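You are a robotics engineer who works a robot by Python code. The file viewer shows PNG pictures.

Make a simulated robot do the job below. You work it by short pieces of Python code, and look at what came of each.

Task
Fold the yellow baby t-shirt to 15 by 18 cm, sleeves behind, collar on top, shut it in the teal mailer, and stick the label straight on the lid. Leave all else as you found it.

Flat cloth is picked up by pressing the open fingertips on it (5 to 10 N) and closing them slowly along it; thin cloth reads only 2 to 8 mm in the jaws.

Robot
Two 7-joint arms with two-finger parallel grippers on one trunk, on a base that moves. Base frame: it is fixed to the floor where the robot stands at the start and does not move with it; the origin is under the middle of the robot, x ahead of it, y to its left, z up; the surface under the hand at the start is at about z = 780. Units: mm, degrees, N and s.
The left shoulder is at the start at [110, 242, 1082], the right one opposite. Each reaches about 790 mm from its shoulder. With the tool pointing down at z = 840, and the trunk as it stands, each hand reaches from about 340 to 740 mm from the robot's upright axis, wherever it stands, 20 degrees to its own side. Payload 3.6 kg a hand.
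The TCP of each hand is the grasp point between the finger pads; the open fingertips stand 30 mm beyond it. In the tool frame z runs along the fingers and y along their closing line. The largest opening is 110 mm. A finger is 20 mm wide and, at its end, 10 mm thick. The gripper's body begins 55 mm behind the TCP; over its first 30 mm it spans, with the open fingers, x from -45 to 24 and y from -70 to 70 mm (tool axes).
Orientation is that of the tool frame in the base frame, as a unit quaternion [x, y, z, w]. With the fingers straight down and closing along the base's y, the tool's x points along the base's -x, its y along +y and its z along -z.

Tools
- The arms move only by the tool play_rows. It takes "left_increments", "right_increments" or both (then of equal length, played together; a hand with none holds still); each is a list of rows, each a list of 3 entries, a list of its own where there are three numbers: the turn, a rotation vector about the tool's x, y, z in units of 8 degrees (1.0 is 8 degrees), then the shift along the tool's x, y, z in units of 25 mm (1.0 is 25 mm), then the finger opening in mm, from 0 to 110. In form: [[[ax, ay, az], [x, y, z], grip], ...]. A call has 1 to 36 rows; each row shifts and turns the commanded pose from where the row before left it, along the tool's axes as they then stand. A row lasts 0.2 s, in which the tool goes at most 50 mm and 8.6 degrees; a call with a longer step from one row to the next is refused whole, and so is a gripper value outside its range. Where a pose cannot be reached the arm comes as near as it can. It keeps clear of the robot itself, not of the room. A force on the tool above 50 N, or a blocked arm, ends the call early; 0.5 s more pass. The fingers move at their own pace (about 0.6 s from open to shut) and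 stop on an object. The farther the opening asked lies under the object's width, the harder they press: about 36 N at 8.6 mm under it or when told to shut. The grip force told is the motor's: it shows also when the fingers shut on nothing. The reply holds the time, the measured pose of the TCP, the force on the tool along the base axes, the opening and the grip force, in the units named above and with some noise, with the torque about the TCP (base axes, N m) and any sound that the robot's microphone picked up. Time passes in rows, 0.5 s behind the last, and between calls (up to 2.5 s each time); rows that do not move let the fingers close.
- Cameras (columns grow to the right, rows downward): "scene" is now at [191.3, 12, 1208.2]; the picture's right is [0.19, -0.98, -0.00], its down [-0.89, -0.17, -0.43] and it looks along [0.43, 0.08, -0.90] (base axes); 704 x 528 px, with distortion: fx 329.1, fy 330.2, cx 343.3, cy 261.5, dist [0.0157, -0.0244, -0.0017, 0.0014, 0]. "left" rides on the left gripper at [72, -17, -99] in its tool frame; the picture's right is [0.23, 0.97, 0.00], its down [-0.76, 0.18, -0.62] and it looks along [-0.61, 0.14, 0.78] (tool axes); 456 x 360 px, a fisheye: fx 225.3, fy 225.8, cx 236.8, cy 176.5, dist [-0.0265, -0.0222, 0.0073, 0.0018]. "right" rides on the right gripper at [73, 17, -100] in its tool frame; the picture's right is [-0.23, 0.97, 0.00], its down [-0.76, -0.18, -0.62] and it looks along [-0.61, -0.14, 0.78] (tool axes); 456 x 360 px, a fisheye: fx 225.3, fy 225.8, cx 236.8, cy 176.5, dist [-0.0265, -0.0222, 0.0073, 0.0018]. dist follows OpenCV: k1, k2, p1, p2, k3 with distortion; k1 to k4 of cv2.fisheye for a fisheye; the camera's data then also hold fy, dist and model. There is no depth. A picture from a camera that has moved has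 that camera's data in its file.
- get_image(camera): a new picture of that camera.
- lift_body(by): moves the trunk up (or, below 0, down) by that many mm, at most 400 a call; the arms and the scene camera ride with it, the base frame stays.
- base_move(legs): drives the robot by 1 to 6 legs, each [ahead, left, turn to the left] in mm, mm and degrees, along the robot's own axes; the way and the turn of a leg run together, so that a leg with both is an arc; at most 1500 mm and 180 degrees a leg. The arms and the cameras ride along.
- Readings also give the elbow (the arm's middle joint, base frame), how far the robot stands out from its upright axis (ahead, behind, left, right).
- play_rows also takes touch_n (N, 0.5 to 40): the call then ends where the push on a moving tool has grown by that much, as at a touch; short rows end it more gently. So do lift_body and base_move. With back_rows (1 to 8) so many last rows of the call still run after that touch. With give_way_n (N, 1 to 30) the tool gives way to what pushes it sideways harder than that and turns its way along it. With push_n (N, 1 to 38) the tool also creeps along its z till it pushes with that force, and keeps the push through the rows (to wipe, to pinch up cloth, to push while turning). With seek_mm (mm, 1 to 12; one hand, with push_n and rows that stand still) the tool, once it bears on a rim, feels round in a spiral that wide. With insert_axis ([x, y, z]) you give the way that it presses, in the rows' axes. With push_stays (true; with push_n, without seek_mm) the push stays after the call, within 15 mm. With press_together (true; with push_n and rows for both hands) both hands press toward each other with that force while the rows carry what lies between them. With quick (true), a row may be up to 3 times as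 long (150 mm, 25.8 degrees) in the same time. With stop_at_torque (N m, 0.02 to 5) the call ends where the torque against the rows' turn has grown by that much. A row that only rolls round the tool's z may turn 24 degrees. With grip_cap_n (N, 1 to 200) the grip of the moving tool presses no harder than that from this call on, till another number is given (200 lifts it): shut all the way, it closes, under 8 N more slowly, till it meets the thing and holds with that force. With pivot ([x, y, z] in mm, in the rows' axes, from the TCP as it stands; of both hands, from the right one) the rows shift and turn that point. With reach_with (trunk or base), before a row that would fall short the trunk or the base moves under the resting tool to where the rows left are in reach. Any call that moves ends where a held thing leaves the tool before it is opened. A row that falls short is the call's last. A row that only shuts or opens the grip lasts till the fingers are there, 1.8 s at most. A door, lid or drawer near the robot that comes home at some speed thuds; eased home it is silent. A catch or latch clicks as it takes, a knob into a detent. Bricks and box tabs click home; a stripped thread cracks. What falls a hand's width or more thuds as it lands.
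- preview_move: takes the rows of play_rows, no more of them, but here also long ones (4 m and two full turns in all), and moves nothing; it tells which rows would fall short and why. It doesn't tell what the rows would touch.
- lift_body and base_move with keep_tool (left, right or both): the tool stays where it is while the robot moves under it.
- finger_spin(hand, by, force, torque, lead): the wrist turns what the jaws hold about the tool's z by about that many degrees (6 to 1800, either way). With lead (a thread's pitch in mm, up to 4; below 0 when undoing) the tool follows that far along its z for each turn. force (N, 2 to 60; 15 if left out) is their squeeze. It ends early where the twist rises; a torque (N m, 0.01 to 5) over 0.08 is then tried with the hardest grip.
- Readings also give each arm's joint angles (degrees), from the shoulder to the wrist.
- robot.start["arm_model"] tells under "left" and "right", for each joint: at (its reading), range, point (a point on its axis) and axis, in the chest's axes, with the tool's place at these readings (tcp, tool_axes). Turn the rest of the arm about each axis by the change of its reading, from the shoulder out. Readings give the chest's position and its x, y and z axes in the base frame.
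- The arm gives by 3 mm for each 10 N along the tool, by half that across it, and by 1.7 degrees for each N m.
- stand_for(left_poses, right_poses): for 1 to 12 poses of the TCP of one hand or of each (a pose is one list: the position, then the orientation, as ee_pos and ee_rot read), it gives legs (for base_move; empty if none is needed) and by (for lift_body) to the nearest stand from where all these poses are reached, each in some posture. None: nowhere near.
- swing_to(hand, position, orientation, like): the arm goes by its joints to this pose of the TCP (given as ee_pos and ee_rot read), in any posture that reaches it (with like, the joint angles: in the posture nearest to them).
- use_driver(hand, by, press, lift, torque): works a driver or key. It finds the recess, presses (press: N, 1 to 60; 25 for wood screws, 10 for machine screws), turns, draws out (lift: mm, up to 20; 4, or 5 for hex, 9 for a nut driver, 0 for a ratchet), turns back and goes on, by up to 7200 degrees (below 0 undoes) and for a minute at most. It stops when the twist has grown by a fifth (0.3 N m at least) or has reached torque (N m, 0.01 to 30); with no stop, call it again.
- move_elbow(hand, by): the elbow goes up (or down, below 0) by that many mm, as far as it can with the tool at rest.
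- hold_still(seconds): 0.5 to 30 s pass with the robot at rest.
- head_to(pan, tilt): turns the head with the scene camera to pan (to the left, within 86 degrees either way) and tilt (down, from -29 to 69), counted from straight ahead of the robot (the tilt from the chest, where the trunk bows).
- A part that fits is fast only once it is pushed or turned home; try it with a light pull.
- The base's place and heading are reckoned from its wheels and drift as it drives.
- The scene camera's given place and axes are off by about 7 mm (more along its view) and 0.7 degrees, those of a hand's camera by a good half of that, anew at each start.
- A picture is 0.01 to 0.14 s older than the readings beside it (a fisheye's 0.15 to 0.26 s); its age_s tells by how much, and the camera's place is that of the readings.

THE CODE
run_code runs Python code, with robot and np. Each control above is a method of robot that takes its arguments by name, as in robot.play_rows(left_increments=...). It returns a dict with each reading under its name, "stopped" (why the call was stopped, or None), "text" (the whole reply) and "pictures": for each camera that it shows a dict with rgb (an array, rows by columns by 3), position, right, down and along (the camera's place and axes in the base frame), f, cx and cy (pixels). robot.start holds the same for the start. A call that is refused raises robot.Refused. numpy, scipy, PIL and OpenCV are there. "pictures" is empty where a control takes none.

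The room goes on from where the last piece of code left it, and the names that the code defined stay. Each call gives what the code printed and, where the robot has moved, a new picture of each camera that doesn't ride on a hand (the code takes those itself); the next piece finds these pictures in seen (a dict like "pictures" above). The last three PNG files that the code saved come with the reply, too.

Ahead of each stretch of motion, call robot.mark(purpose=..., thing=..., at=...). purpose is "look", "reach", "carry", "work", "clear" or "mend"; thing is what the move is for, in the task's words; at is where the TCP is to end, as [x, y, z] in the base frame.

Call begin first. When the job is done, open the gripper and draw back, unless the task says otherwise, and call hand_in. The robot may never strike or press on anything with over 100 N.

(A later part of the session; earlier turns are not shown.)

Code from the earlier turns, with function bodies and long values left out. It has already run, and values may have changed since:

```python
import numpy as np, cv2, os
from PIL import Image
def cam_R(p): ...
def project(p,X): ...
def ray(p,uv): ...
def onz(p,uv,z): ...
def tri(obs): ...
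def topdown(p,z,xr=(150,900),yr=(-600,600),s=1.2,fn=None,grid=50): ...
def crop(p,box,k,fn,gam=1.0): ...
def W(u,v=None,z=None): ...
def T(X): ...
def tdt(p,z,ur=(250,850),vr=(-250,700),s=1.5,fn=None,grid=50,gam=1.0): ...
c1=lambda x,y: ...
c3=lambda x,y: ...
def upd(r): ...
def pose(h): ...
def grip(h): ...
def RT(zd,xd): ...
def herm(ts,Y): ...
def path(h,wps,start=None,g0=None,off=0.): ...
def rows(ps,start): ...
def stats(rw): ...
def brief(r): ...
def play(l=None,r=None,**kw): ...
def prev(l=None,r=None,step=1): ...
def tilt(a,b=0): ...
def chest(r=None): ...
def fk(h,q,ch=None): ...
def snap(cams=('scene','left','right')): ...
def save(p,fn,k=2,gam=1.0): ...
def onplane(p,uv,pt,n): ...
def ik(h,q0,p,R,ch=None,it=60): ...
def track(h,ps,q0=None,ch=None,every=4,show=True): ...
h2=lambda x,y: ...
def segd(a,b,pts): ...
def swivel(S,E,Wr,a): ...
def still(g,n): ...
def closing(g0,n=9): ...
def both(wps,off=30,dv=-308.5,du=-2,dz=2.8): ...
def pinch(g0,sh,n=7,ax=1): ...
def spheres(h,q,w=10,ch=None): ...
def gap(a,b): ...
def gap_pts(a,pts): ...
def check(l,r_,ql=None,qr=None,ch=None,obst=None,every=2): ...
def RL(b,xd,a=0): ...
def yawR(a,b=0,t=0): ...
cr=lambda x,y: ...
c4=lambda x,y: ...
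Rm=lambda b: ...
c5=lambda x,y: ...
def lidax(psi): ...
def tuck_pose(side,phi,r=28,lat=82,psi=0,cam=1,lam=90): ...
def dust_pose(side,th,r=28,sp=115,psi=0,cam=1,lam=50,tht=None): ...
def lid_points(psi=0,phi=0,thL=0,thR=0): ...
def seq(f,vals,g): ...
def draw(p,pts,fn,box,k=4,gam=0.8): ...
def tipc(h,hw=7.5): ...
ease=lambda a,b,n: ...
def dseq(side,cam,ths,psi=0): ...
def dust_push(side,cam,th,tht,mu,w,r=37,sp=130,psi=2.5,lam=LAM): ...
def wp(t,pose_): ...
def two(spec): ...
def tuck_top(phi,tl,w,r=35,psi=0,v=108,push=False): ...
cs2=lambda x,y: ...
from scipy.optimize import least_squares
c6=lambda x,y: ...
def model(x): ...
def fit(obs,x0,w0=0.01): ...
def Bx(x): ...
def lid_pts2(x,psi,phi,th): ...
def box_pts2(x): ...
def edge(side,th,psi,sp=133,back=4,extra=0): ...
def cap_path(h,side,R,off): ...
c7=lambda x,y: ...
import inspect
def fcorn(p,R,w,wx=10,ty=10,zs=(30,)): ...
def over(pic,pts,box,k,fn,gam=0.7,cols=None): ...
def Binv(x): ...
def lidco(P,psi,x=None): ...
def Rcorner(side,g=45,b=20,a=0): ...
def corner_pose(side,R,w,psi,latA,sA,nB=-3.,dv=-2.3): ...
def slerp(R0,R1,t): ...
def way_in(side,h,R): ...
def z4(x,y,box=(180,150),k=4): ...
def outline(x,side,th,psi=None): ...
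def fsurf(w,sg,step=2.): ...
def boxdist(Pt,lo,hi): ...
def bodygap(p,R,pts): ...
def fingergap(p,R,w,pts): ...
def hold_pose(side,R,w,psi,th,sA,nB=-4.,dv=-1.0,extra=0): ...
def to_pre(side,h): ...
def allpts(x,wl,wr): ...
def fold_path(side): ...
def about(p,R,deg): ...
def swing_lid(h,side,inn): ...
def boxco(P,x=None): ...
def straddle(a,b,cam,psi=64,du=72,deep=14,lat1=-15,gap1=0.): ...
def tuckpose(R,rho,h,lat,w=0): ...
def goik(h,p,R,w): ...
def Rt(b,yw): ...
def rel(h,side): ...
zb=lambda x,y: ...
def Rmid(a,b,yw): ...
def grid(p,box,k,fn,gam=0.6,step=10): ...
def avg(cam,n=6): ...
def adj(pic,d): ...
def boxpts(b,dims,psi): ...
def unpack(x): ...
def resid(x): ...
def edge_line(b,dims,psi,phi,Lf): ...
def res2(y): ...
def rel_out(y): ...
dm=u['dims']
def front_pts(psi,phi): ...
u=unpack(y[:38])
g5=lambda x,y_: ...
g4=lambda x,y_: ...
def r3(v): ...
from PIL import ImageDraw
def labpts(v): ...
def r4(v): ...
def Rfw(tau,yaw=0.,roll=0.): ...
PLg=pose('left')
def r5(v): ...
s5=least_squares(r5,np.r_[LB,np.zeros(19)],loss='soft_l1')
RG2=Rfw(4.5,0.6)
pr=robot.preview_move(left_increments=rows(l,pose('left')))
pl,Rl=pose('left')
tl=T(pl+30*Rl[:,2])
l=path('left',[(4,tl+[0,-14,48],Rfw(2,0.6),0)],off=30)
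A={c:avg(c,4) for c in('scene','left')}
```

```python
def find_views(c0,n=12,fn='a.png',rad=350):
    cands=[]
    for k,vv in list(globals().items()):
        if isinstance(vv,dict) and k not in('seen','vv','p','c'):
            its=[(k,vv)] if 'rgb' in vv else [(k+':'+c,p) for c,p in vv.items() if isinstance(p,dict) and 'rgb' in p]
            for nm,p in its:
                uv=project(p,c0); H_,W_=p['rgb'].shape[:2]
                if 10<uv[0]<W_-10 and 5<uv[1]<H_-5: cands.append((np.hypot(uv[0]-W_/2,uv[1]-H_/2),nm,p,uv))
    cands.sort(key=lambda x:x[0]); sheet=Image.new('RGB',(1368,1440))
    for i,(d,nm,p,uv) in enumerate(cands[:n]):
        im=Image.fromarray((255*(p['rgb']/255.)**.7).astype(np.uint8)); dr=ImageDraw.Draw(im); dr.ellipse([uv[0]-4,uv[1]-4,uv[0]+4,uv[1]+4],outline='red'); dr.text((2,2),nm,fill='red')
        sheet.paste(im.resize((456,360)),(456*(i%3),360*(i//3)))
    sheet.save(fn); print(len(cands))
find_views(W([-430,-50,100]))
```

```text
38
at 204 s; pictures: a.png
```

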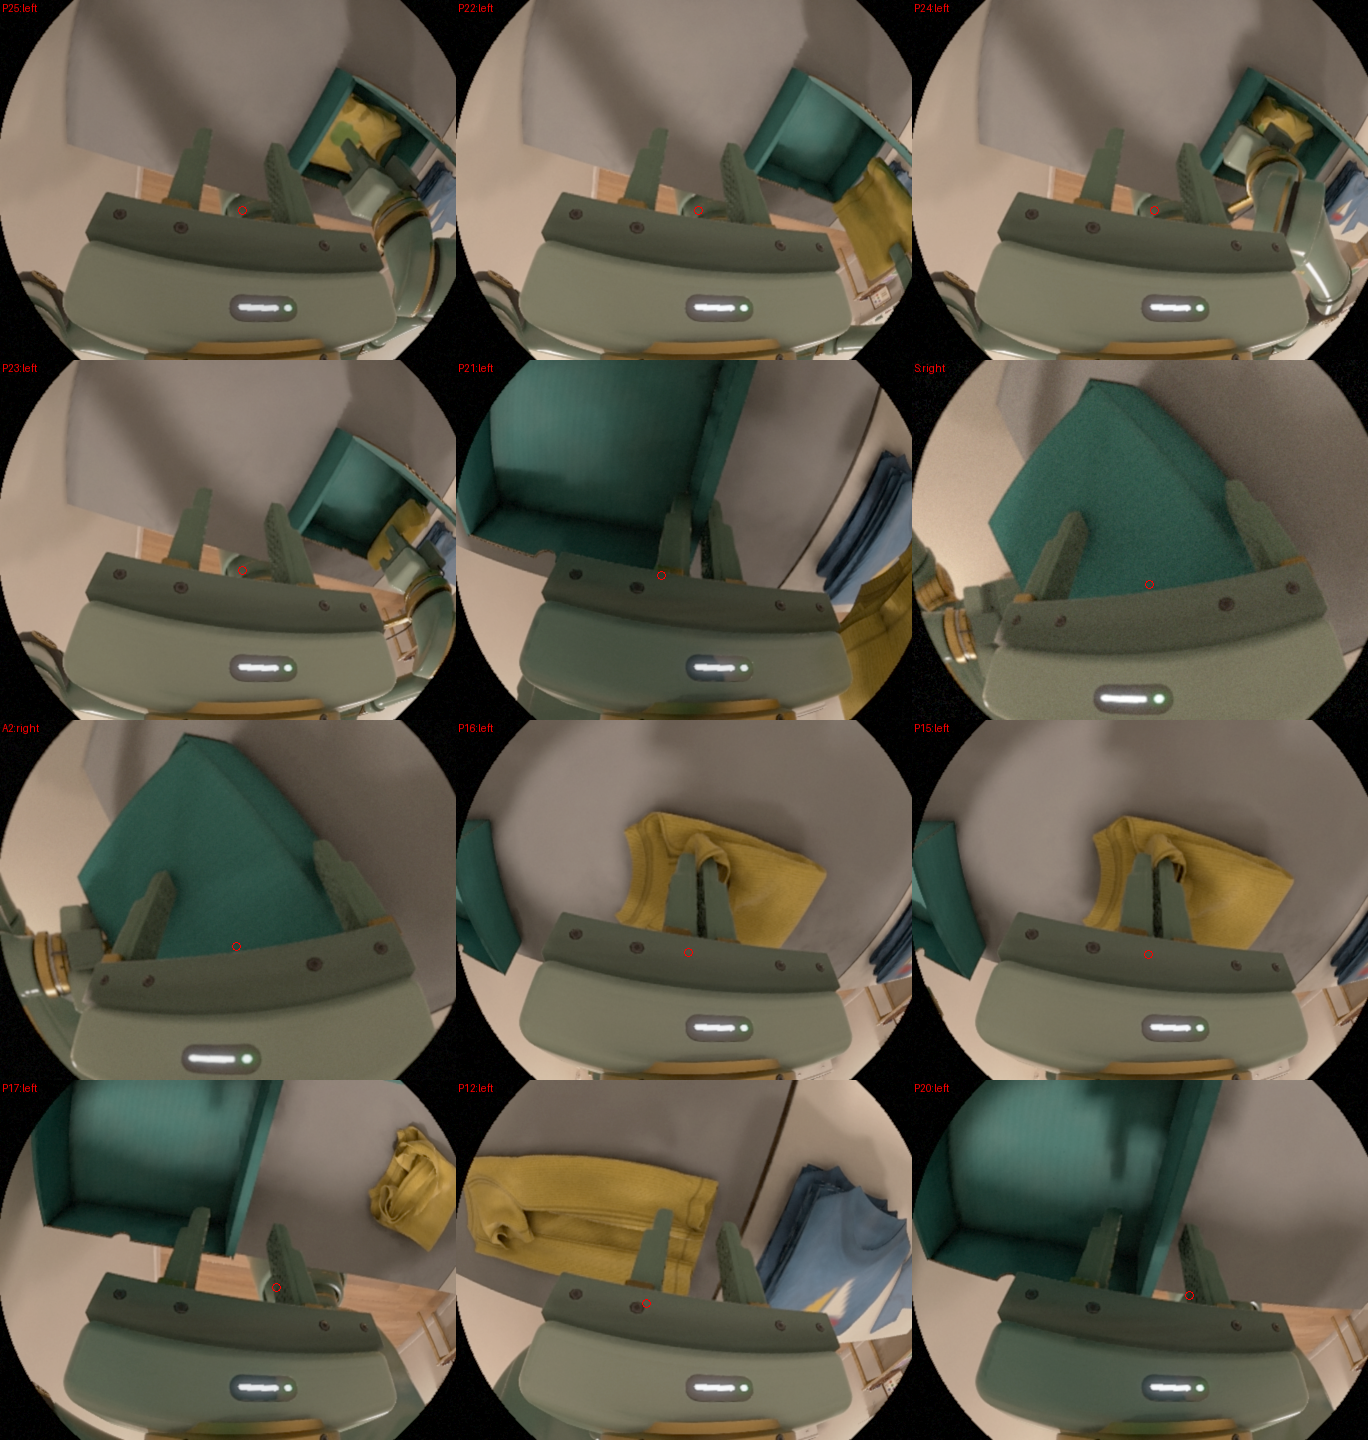

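```python
pl,Rl=pose('left')
robot.mark(purpose='carry',thing='label',at=(pl+W([-100,0,0])).tolist())
res=upd(robot.base_move(legs=[[-100,0,0]])); brief(res); print([x for x in res['text'].split('\n') if x.startswith(('robot x','chest'))])
A={c:avg(c,6) for c in('scene','left','right')}
grid(A['scene'],(130,130,470,400),4,'a.png',0.7); grid(A['left'],(100,0,380,240),3,'b.png',0.7)
```

```text
t 205.3 stopped: None
left tcp [541.6 406.5 939.3] tip [571.6 406.9 938.4] z [1.0, 0.01, -0.03] x [-0.01, 1.0, 0.0] F [ 0.4  0.3 -0.2] w 0.0 gf 28.8 q [86.3, 68.7, -93.5, 109.8, -14.1, -53.5, 36.2] elb [ 133.2  571.6 1035.1]
right tcp [464.3 -27.  925.1] tip [467.2 -14.5 898. ] z [0.09, 0.42, -0.9] x [0.94, 0.25, 0.21] F [ 0.6  0.1 -0.2] w 0.0 gf 26.7 q [100.8, 33.2, -81.7, 93.2, -109.9, 85.9, 16.4] elb [ 276.1 -338.3 1066.8]
['robot x, y, heading: [-91.3, 80.2, -18.4]', 'chest position: [-2.2, 53.8, 1085.9]', 'chest axes: [[0.9185, -0.3047, -0.2523], [0.3148, 0.9492, -0.0001], [0.2395, -0.0793, 0.9677]]']
at 205 s; pictures: scene, a.png, b.png
```

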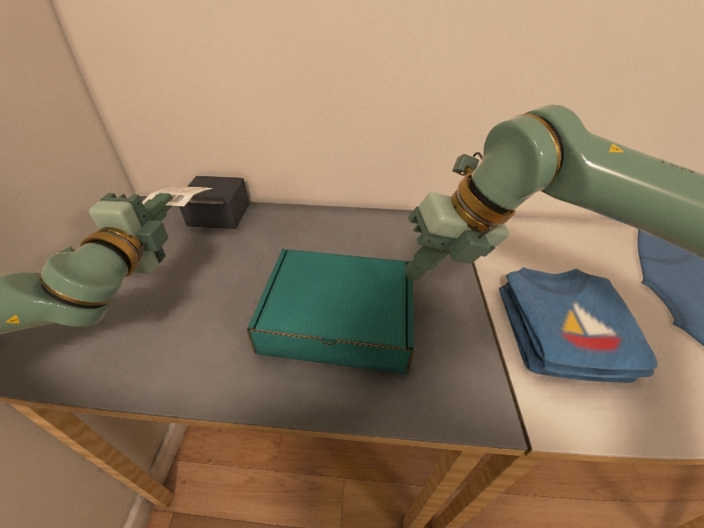

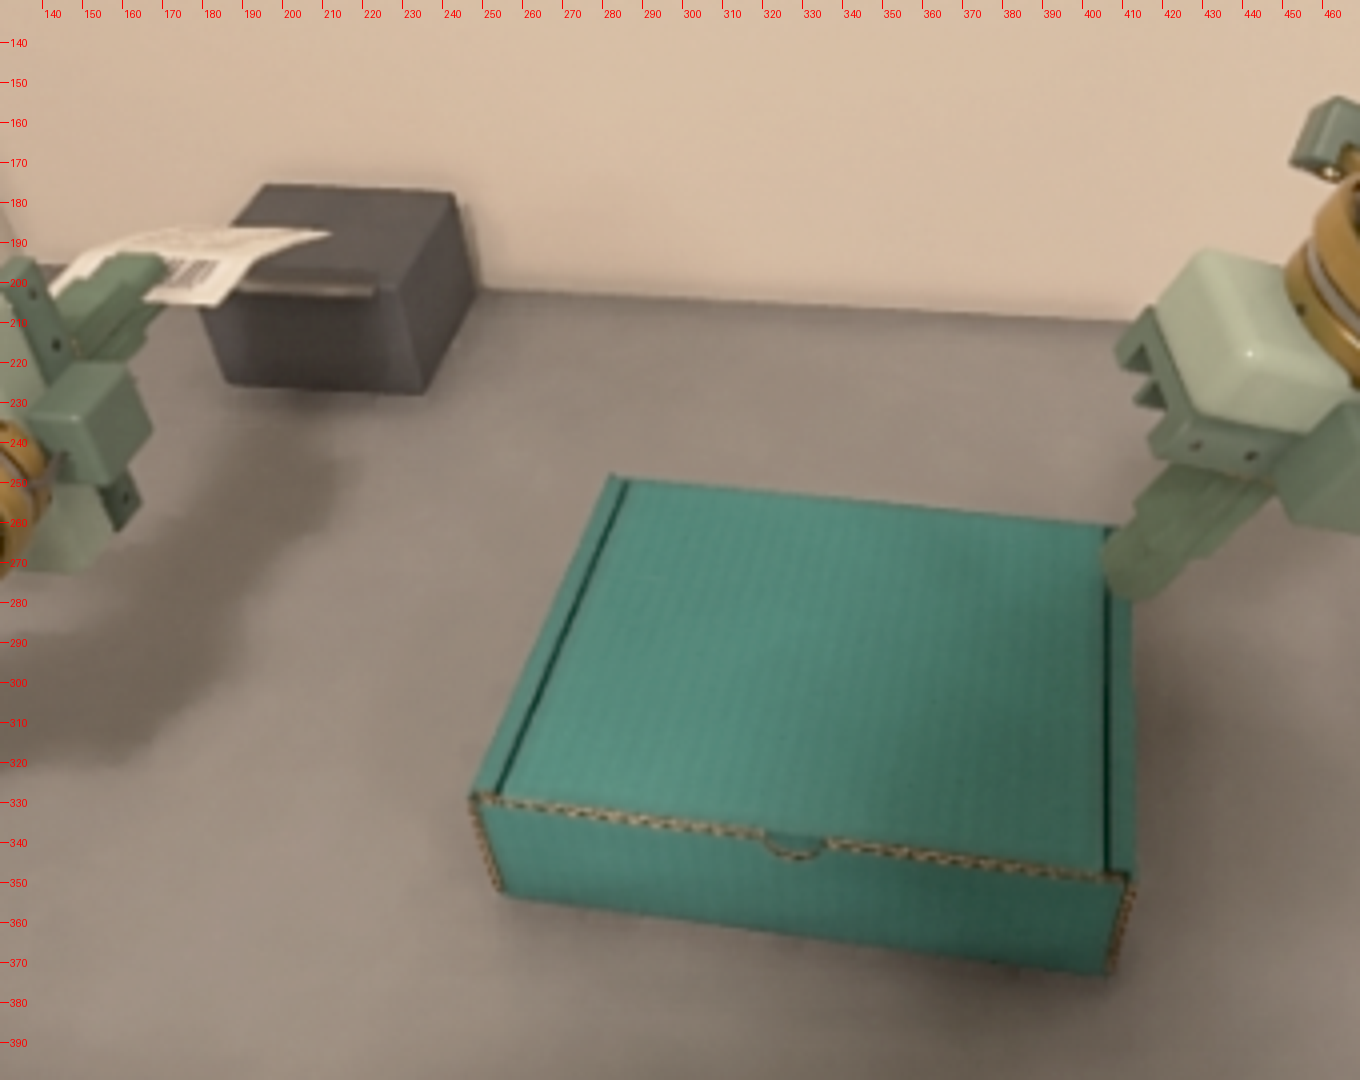

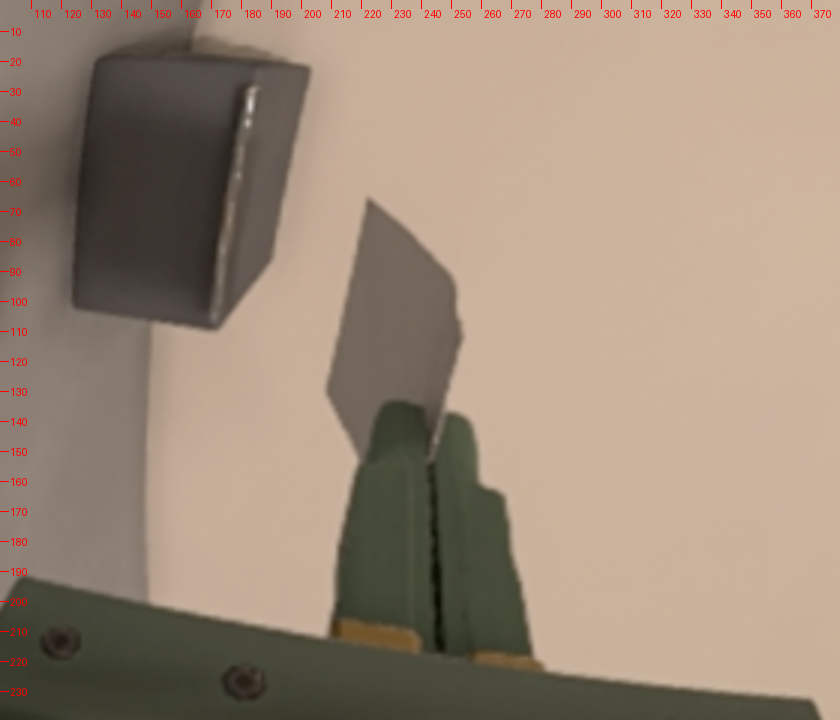

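```python
g=lambda x,y_:(130+x/4-.5,130+y_/4-.5)
cs=adj(A['scene'],u['sc'])
OB=[('FTL',g(468,797)),('FTR',g(1138,884)),('FBL',g(499,895)),('FBR',g(1112,978)),('BTL',g(610,472))]
f=lambda b: np.concatenate([project(cs,boxpts(b,dm,90)[k])-q for k,q in OB])
sb=least_squares(f,[380,100,-3]); BXF=sb.x; print('box',BXF,np.round(sb.fun,1).tolist())
pl,Rl=pose('left')
# hand-camera mount offset, in tool axes, from the earlier fit
dpos=PLg[1].T@s5.x[17:20]; drot=PLg[1].T@s5.x[20:23]
def handcam(pic,R): return adj(pic,np.r_[R@dpos,R@drot])
cl=handcam(A['left'],Rl)
def intool(uv,x): return np.round(Rl.T@(np.ravel(onplane(cl,uv,pl+Rl@np.array([x,0,0]),Rl[:,0]))-pl),1)
g3=lambda x,y_:(100+x/3-.5,y_/3-.5)
print('NL',intool(g3(463,337),38.3),'bendL',intool(g3(455,283),38.3),'FL',intool(g3(367,197),38.3),'FR',intool(g3(326,390),-38.3))
for nm,a,b in[('FR',g(332,234),g3(326,390))]:
    X=np.ravel(tri([(cs,a),(cl,b)])) if not isinstance(tri([(cs,a),(cl,b)]),tuple) else tri([(cs,a),(cl,b)])[0]
    print(nm,np.round(Rl.T@(X[:3]-pl),1))
```

```text
box [379.7  99.4  -3.3] [0.4, 0.1, -0.5, -0.3, 0.5, 0.4, -0.5, 0.2, 0.2, 0.2]
NL [  38.3  590.2 3718.8] bendL [   38.3  -521.5 -4322.1] FL [   38.3    12.1 -1409.3] FR [ -38.3  -61.6 1149.6]
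FR [-45.1 -29.4 127.1]
at 205 s; pictures: none, as the robot has not moved
```

```python
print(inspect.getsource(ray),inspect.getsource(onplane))
def intool(cam,uv,x,p,R):
    d=R.T@np.ravel(ray(cam,uv)); o=R.T@(cam['position']-p); return np.round(o+d*(x-o[0])/d[0],1)
for nm,q,x in[('NL',g3(463,337),38.3),('bendL',g3(455,283),38.3),('FL',g3(367,197),38.3),('FR',g3(326,390),-38.3)]:
    d=Rl.T@np.ravel(ray(cl,q)); o=Rl.T@(cl['position']-pl); print(nm,np.round(o,1),np.round(d,3),intool(cl,q,x,pl,Rl))
```

```text
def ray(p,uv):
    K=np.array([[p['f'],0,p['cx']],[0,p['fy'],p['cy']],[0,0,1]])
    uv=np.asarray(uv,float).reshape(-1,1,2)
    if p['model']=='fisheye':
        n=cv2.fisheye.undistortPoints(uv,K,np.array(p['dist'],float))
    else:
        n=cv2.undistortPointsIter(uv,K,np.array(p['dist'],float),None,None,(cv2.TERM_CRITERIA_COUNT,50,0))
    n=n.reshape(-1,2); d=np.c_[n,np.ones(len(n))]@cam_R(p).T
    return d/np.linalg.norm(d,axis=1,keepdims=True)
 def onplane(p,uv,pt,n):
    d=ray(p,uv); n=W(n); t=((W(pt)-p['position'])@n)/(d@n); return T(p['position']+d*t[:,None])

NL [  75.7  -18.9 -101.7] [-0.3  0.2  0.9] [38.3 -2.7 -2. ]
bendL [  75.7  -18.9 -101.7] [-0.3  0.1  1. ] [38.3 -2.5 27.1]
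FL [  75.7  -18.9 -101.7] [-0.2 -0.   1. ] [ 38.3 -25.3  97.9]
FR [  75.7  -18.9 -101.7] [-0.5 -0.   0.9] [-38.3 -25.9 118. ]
at 205 s; pictures: none, as the robot has not moved
```

```python
XB=np.r_[BXF,90,90,87,87]; B=Bx(XB); ob=np.vstack([lid_pts2(XB,90,90,87),box_pts2(XB)]); yb=BXF[2]
RP=Rfw(6,yb)
tH=B([149.7-88.3,3.5,0])+[2,3,0]; tH[2]=894; print('hover tip',tH)
l=path('left',[(7,[492,292,938],Rfw(3,-1),0),(13,[448,165,925],Rfw(5,-2.5),0),(19,tH,RP,0)],off=30)
ay=np.radians(yb); RWp=RT(B(tilt(12,0))-B([0,0,0]),(np.cos(ay),np.sin(ay),0))
tW=B([135,-3,0]); tW[2]=925
pr_,Rr_=pose('right')
r_=path('right',[(6,[488,15,918],slerp(Rr_,RWp,0.35),18),(17,tW,RWp,40)],off=30); r_+=[r_[-1]]*2
print(stats(rows(l,pose('left'))),stats(rows(r_,pose('right'))))
ql,qr=check(l,r_,obst=ob,every=2)
LABT=np.array([[x,y_,z] for x in np.linspace(-42,35,8) for y_,z in[(0,10),(0,25),(0,40),(-7,65),(-15,92),(-26,122)]])
print('body-box',[round(bodygap(*x[:2],ob)) for x in l])
print('label-right',[round(min(fingergap(*b,a[0]+LABT@a[1].T))) for a,b in zip(l,r_)])
print('label low',[round((a[0]+LABT@a[1].T)[:,2].min()) for a in l])
# the later strokes, for reach only
l9=path('left',[(3,tH+[-5,0,-37],RP,0),(6,tH+[-45,2,-38],RP,0)],start=l[-1][:2],off=30)
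r9=path('right',[(3,tW+[0,0,-78],RWp,40),(6,B([45,-3,846]),RWp,40)],start=r_[-1][:2],g0=40,off=30)
check(l9,r9,ql,qr,obst=ob,every=3)
pr=robot.preview_move(left_increments=rows(l+l9,pose('left')),right_increments=rows(r_+r9,pose('right'))); print(pr['text'])
```

```text
hover tip [443.2 102.4 894. ]
n 19 max 26.3 mm 0.5 deg n 19 max 10.4 mm 2.5 deg
2 err 0 0 arms 338 obst 152 54 vmax 628 qL [86, 69, -94, 113, -12, -57, 35] qR [102, 31, -82, 92, -111, 87, 18]
4 err 0 0 arms 289 obst 123 62 vmax 626 qL [84, 68, -94, 121, -8, -66, 34] qR [105, 27, -84, 89, -114, 90, 22]
6 err 0 0 arms 239 obst 84 69 vmax 617 qL [82, 65, -93, 129, -3, -78, 34] qR [107, 23, -86, 86, -116, 92, 25]
8 err 0 0 arms 195 obst 54 71 vmax 601 qL [80, 59, -92, 133, 2, -88, 34] qR [109, 19, -88, 82, -118, 94, 28]
10 err 0 0 arms 144 obst 38 74 vmax 571 qL [77, 51, -91, 135, 6, -100, 34] qR [111, 13, -90, 77, -119, 97, 31]
12 err 0 0 arms 95 obst 41 76 vmax 535 qL [74, 42, -90, 134, 10, -109, 34] qR [113, 7, -92, 71, -121, 99, 33]
14 err 0 0 arms 68 obst 39 79 vmax 506 qL [72, 36, -89, 132, 11, -113, 34] qR [114, 1, -94, 64, -121, 101, 33]
16 err 0 0 arms 61 obst 32 80 vmax 480 qL [70, 30, -90, 128, 10, -115, 34] qR [114, -2, -95, 60, -122, 103, 33]
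18 err 0 0 arms 66 obst 27 80 vmax 463 qL [69, 27, -90, 125, 9, -116, 34] qR [115, -3, -95, 59, -122, 103, 33]
19 err 0 0 arms 67 obst 26 80 vmax 460 qL [69, 26, -91, 125, 9, -116, 35] qR [115, -3, -95, 59, -122, 103, 33]
body-box [157, 147, 133, 114, 94, 74, 56, 40, 27, 27, 29, 31, 32, 30, 29, 28, 28, 27, 27]
label-right [370, 350, 326, 294, 265, 234, 207, 177, 145, 111, 79, 50, 29, 23, 30, 37, 43, 47, 48]
label low [910, 909, 909, 909, 908, 908, 907, 906, 904, 901, 898, 895, 891, 886, 880, 872, 865, 860, 859]
3 err 0 0 arms 63 obst -4 2 vmax 460 qL [67, 26, -95, 121, 4, -114, 38] qR [106, -2, -97, 60, -125, 96, 38]
6 err 0 0 arms 17 obst -5 1 vmax 460 qL [62, 26, -95, 127, 2, -121, 38] qR [107, 4, -97, 87, -130, 99, 57]
every row is in reach
at 205 s; pictures: scene
```

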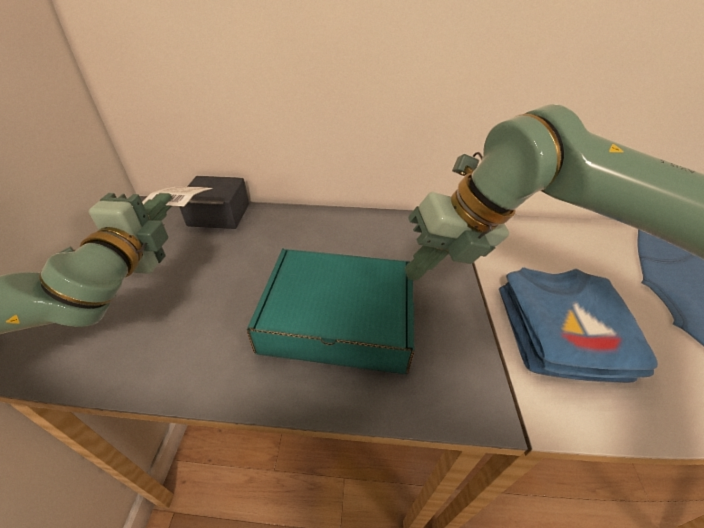

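```python
robot.mark(purpose='carry',thing='label',at=l[-1][0].tolist())
res=play(l=l,r=r_)
A={c:avg(c,8) for c in('scene','left','right')}
grid(A['scene'],(230,200,440,390),6,'a.png',0.7); grid(A['left'],(60,0,380,260),4,'b.png',0.7); grid(A['right'],(60,20,420,270),4,'c.png',0.7)
```

```text
left_increments n 19 max 26.3 mm 0.5 deg
right_increments n 19 max 10.4 mm 2.5 deg
t 209.6 stopped: None
left tcp [414.3 103.9 896.5] tip [444.1 102.2 893.4] z [0.99, -0.06, -0.1] x [0.06, 1.0, -0.0] F [0.3 0.7 0.4] w 0.0 gf 29.0 q [68.4, 26.3, -90.2, 124.9, 8.0, -115.5, 34.1] elb [237.2 404.1 909. ]
right tcp [509.8  88.5 953.9] tip [515.9  88.3 924.5] z [0.2, -0.01, -0.98] x [0.98, -0.05, 0.2] F [ 0.2  0.4 -1.4] w 40.0 gf 0.2 q [114.5, -2.6, -95.1, 59.1, -121.3, 102.7, 32.9] elb [ 306.5 -149.3 1133.1]
>> left joints allow a turn about the tool's z of: [280.0, -210.0]
>> right joints allow a turn about the tool's z of: [150.0, -210.0]
at 210 s; pictures: scene, a.png, b.png, c.png
```

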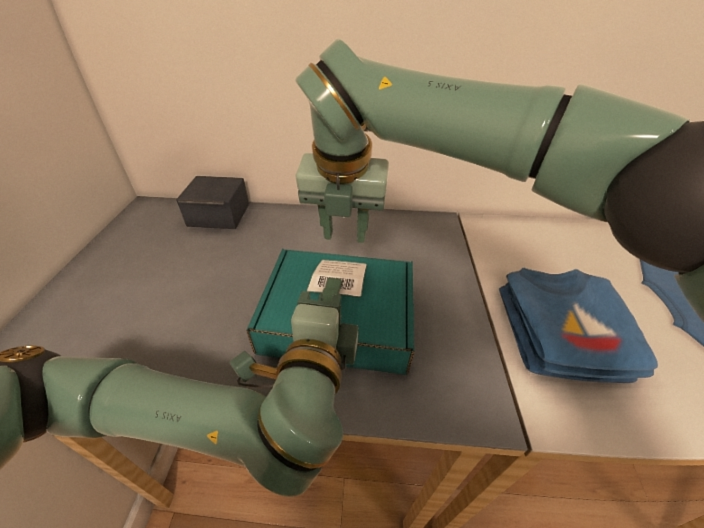

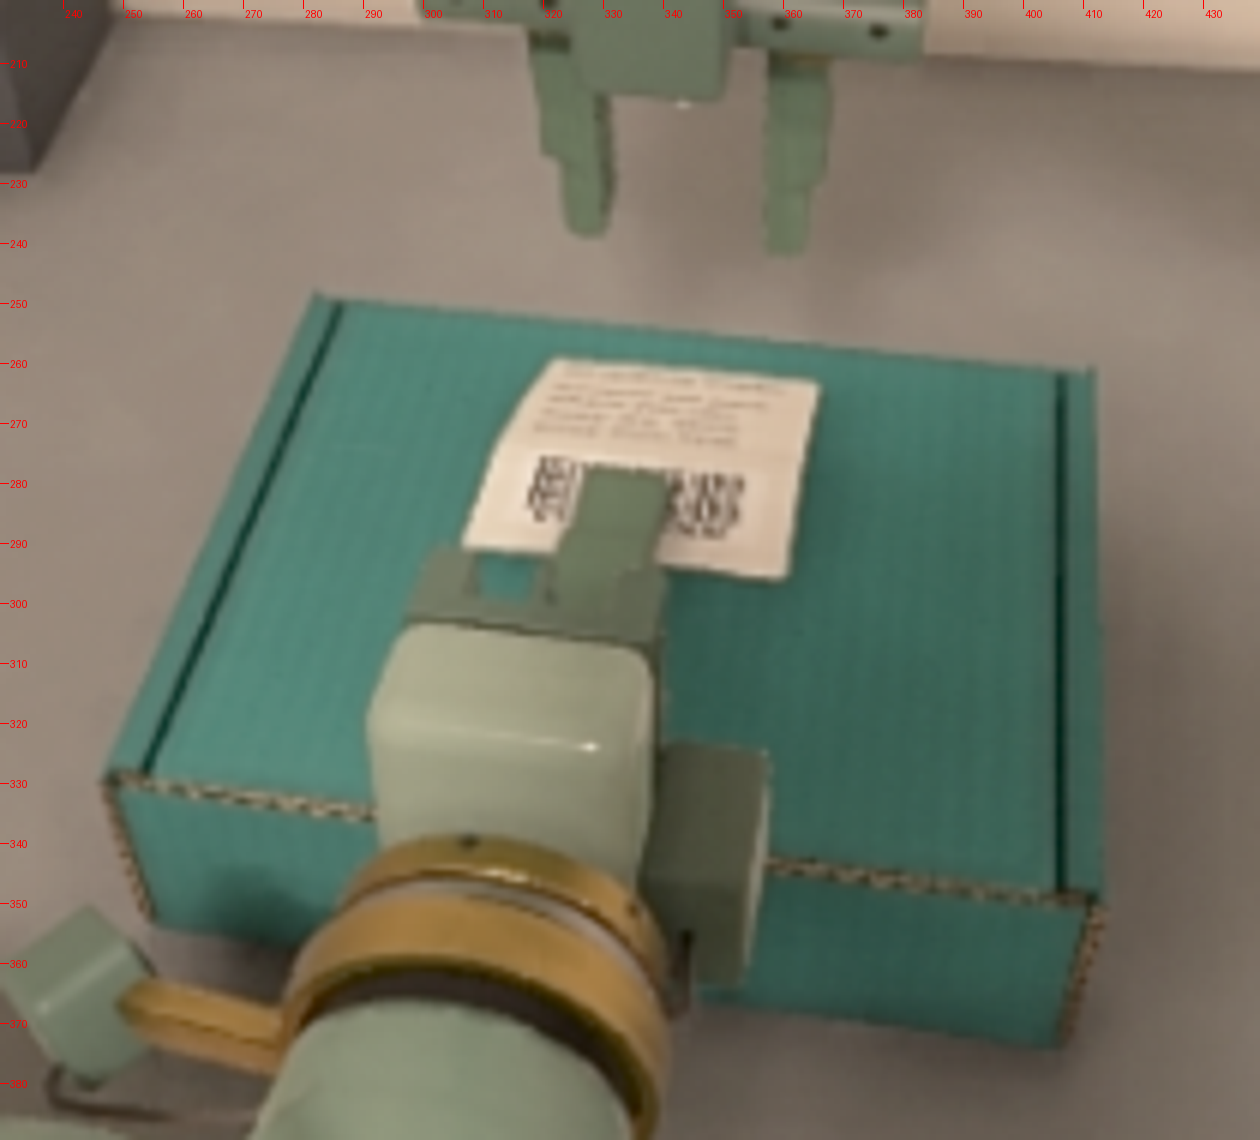

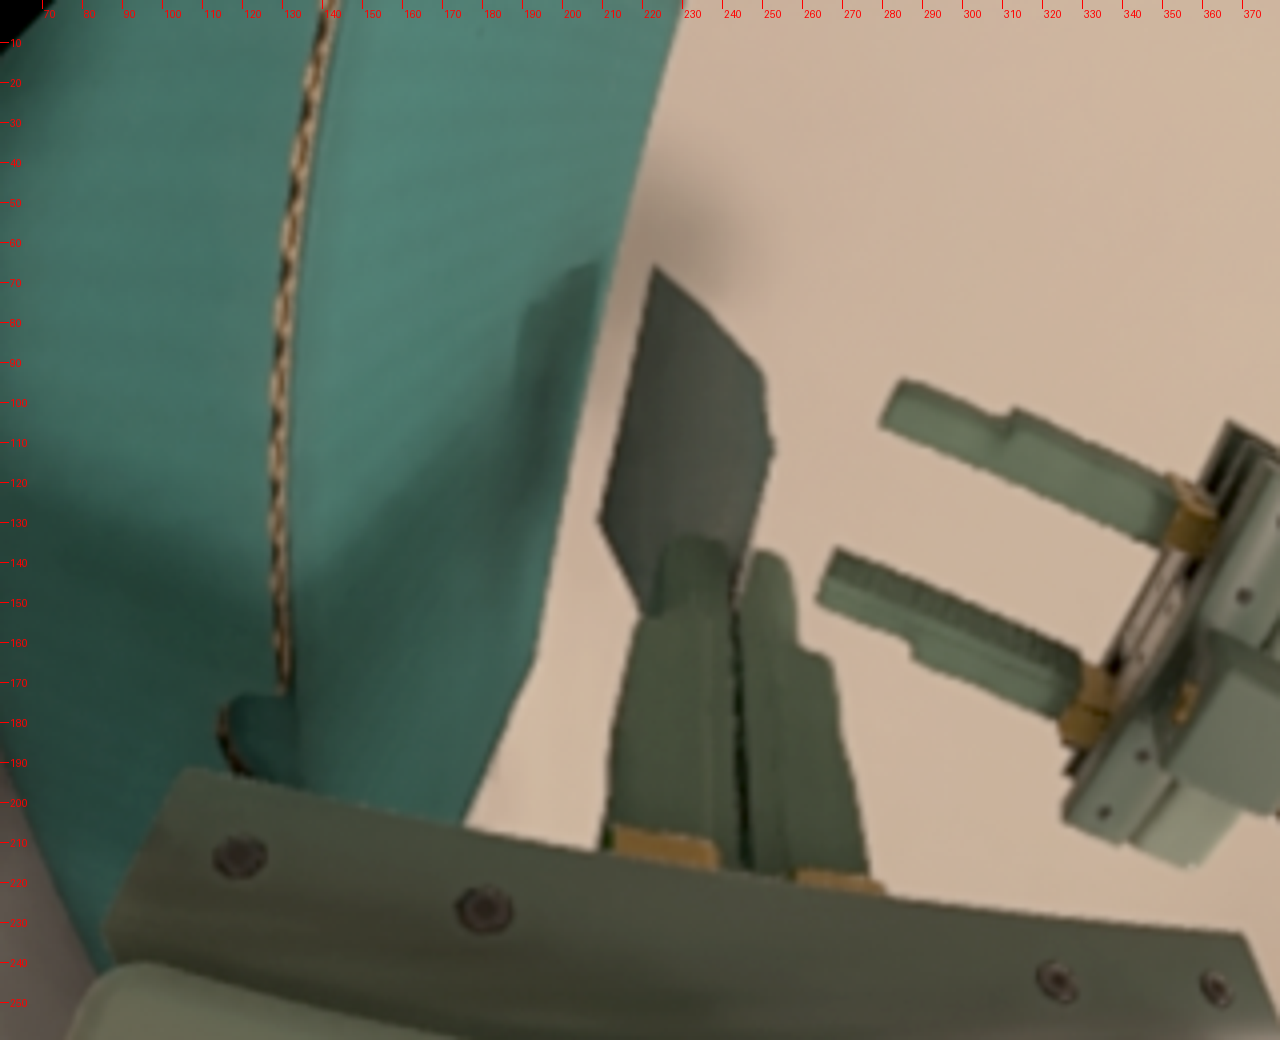

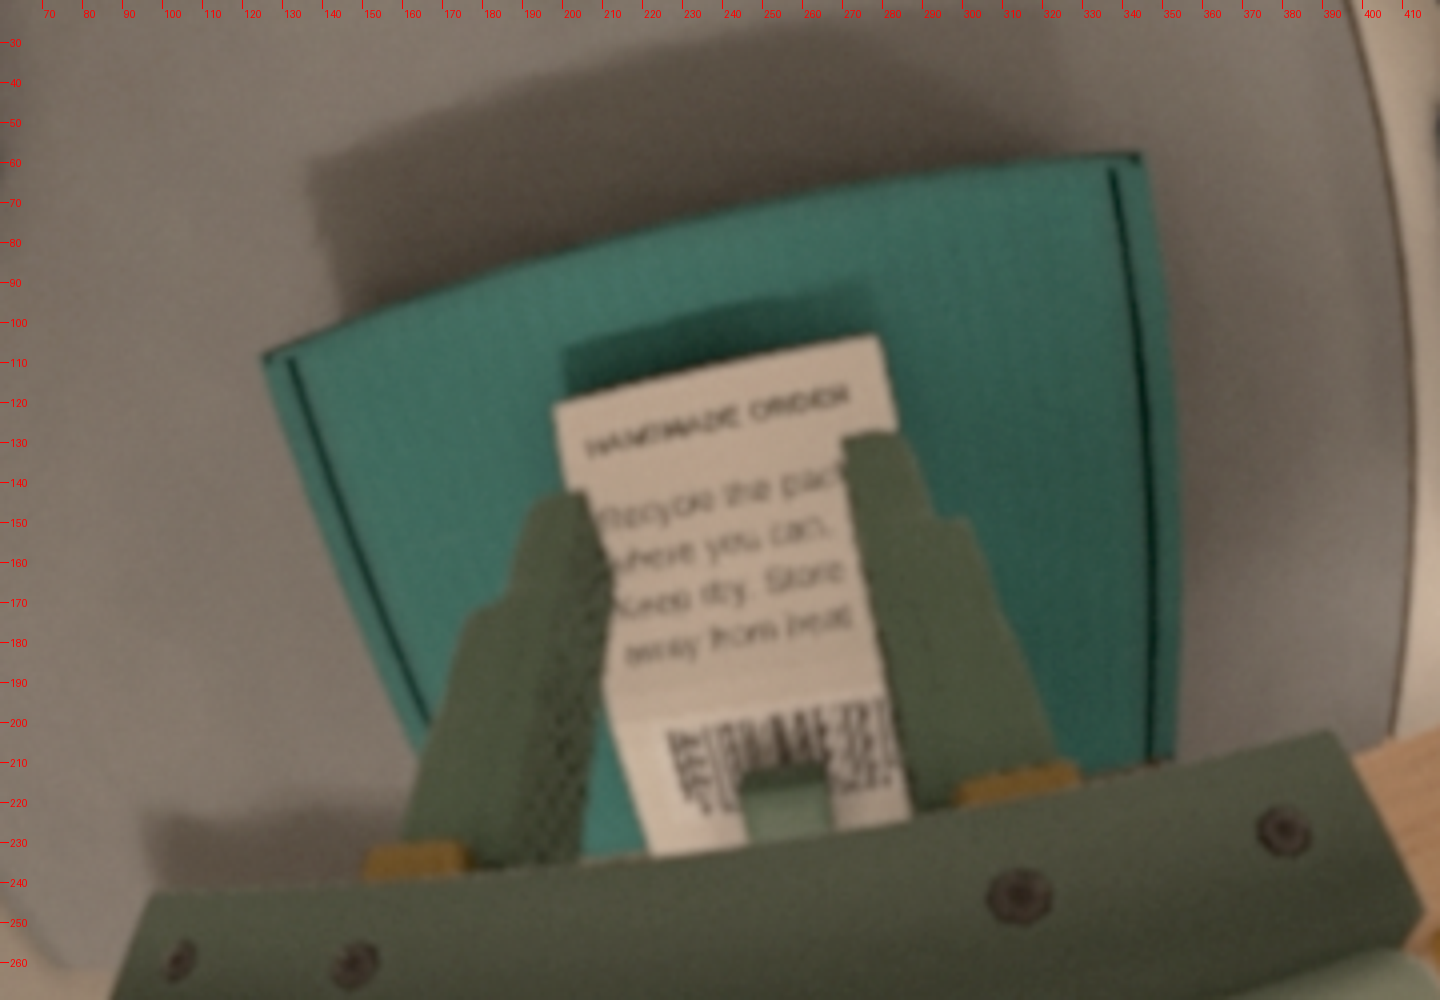

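```python
PLh,PRh=pose('left'),pose('right')
OL=[(A['scene'],u['sc'],{'BTL':(281.8,248),'BTR':(412.2,260.7),'FTL':(246.3,329),'FTR':(414.2,350.5),'FBL':(254.5,353),'FBR':(407.8,373.8),'lFL':(321.3,259.2),'lFR':(366.5,263.2),'lNR':(360.7,296.3),'lNL':(306.5,290.7)}),
    (A['right'],np.zeros(6),{'BTL':(124.8,108),'BTR':(345.3,57.3),'FTR':(353.3,209.5),'lFL':(197.5,120.5),'lFR':(279,102.8),'lBL':(210.3,190)}),
    (handcam(A['left'],PLh[1]),np.zeros(6),{'BTR':(193.5,164.5),'lFL':(223,65.3),'lFR':(209,129.3),'lNL':(252.8,112),'lBL':(250.3,93.5)})]
def lab6(v):
    lat,yw,un,zn,uf_,zf,w,ub,zb_=v[:9]; Bq=Bx(BXF); a=np.radians(yw); Rz=np.array([[np.cos(a),-np.sin(a),0],[np.sin(a),np.cos(a),0],[0,0,1]])
    P={'lNL':[un,w/2,zn],'lNR':[un,-w/2,zn],'lFL':[uf_,w/2,zf],'lFR':[uf_,-w/2,zf],'lBL':[ub,w/2,zb_]}
    return {k:W(Bq(Rz@(np.array(p)-[92,0,0])+[92,lat,0])) for k,p in P.items()}
def r6(v):
    P=dict(boxpts(BXF,dm,90)); P.update(lab6(v)); out=[]
    for i,(p,d0,ob_) in enumerate(OL):
        c=adj(p,d0+v[9+6*i:15+6*i])
        for k,q in ob_.items(): out+=list((project(c,P[k])-q)/(0.5,0.8,1.0)[i])
    return np.r_[out,v[9:]/np.r_[[2]*3,[.2]*3,[6]*3,[.5]*3,[4]*3,[.4]*3]]
s6=least_squares(r6,np.r_[0,0,42,895,152,860,76,75,890,np.zeros(18)])
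print('lat,yaw,un,zn,uf,zf,w,ub,zb',s6.x[:9],'+-',np.sqrt(np.diag(np.linalg.inv(s6.jac.T@s6.jac)))[:9]); print(np.round(s6.fun[:42],1).tolist())
print('cam shifts',[np.round(T(s6.x[9+6*i:12+6*i]),1).tolist() for i in range(3)])
print('left tip told, box frame',Binv(BXF)(T(PLh[0]+30*PLh[1][:,2])),'right',Binv(BXF)(T(PRh[0]+30*PRh[1][:,2])))
```

```text
lat,yaw,un,zn,uf,zf,w,ub,zb [ -1.2   0.3  42.7 893.4 148.1 858.7  76.3  88.7 890. ] +- [0.4 0.3 1.1 1.2 0.7 0.9 0.6 1.2 1.2]
[0.5, -0.9, -0.0, -0.5, 0.8, 0.1, -0.8, -0.5, 0.2, 1.6, -1.1, 1.1, 0.4, -0.5, -0.9, 0.2, 0.3, -0.0, 0.5, -0.5, 0.1, -0.8, -0.0, 0.3, -0.3, -0.3, 0.9, -0.3, -0.7, -0.3, -0.2, 1.2, 1.3, 0.8, 0.2, 1.0, -0.5, 1.7, -0.6, 1.1, 0.4, -3.8]
cam shifts [[0.5, 0.0, -1.4], [0.0, 1.1, -4.4], [-7.0, 0.6, -2.2]]
left tip told, box frame [[ 64.1   6.5 893.4]] right [[136.6  -3.2 924.5]]
at 210 s; pictures: none, as the robot has not moved
```

```python
tl=T(PLh[0]+30*PLh[1][:,2]); du=lambda a,b=0,c=0: B([a,b,c])-B([0,0,0])
RP2=Rfw(12,yb-0.3)
l=path('left',[(3,tl+du(1.5,1.2,-10),Rfw(8.5,yb-0.3),0),(8,tl+du(-5,1.2,-32.5),RP2,0)],off=30)
tW2=B([151,-3,0]); tW2[2]=868
r_=path('right',[(8,tW2,RWp,40)],off=30)
print('left body gap',round(bodygap(*l[-1][:2],ob)),'finger',fingergap(*l[-1],ob))
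pr=robot.preview_move(left_increments=rows(l,pose('left')),right_increments=rows(r_,pose('right'))); print(pr['text'])
if 'every row' in pr['text']:
    robot.mark(purpose='carry',thing='label',at=l[-1][0].tolist())
    res=play(l=l,r=r_)
    A={c:avg(c,6) for c in('scene','left','right')}
    grid(A['scene'],(230,200,440,390),6,'a.png',0.7); grid(A['left'],(100,0,380,260),4,'b.png',0.7); grid(A['right'],(40,0,440,270),3,'c.png',0.7)
```

```text
left body gap 30 finger [np.float64(16.231673377097387), np.float64(4.241111554151648)]
every row is in reach
left_increments n 8 max 5.6 mm 1.1 deg
right_increments n 8 max 10.7 mm 0.1 deg
t 211.4 stopped: None
left tcp [409.8 105.3 867.4] tip [439.1 103.5 861.2] z [0.98, -0.06, -0.21] x [0.06, 1.0, 0.0] F [0.4 0.3 0. ] w 0.0 gf 29.0 q [66.9, 26.7, -90.3, 124.3, 12.1, -114.7, 33.9] elb [232.3 405.6 903. ]
right tcp [523.7  88.2 897.3] tip [529.9  87.7 868. ] z [0.21, -0.02, -0.98] x [0.98, -0.06, 0.21] F [ 0.2  0.4 -1.4] w 40.0 gf 0.0 q [108.4, -4.4, -96.9, 54.7, -123.1, 97.2, 33.6] elb [ 309.3 -138.9 1097.9]
>> left joints allow a turn about the tool's z of: [280.0, -210.0]
>> right joints allow a turn about the tool's z of: [150.0, -210.0]
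at 211 s; pictures: scene, a.png, b.png, c.png
```

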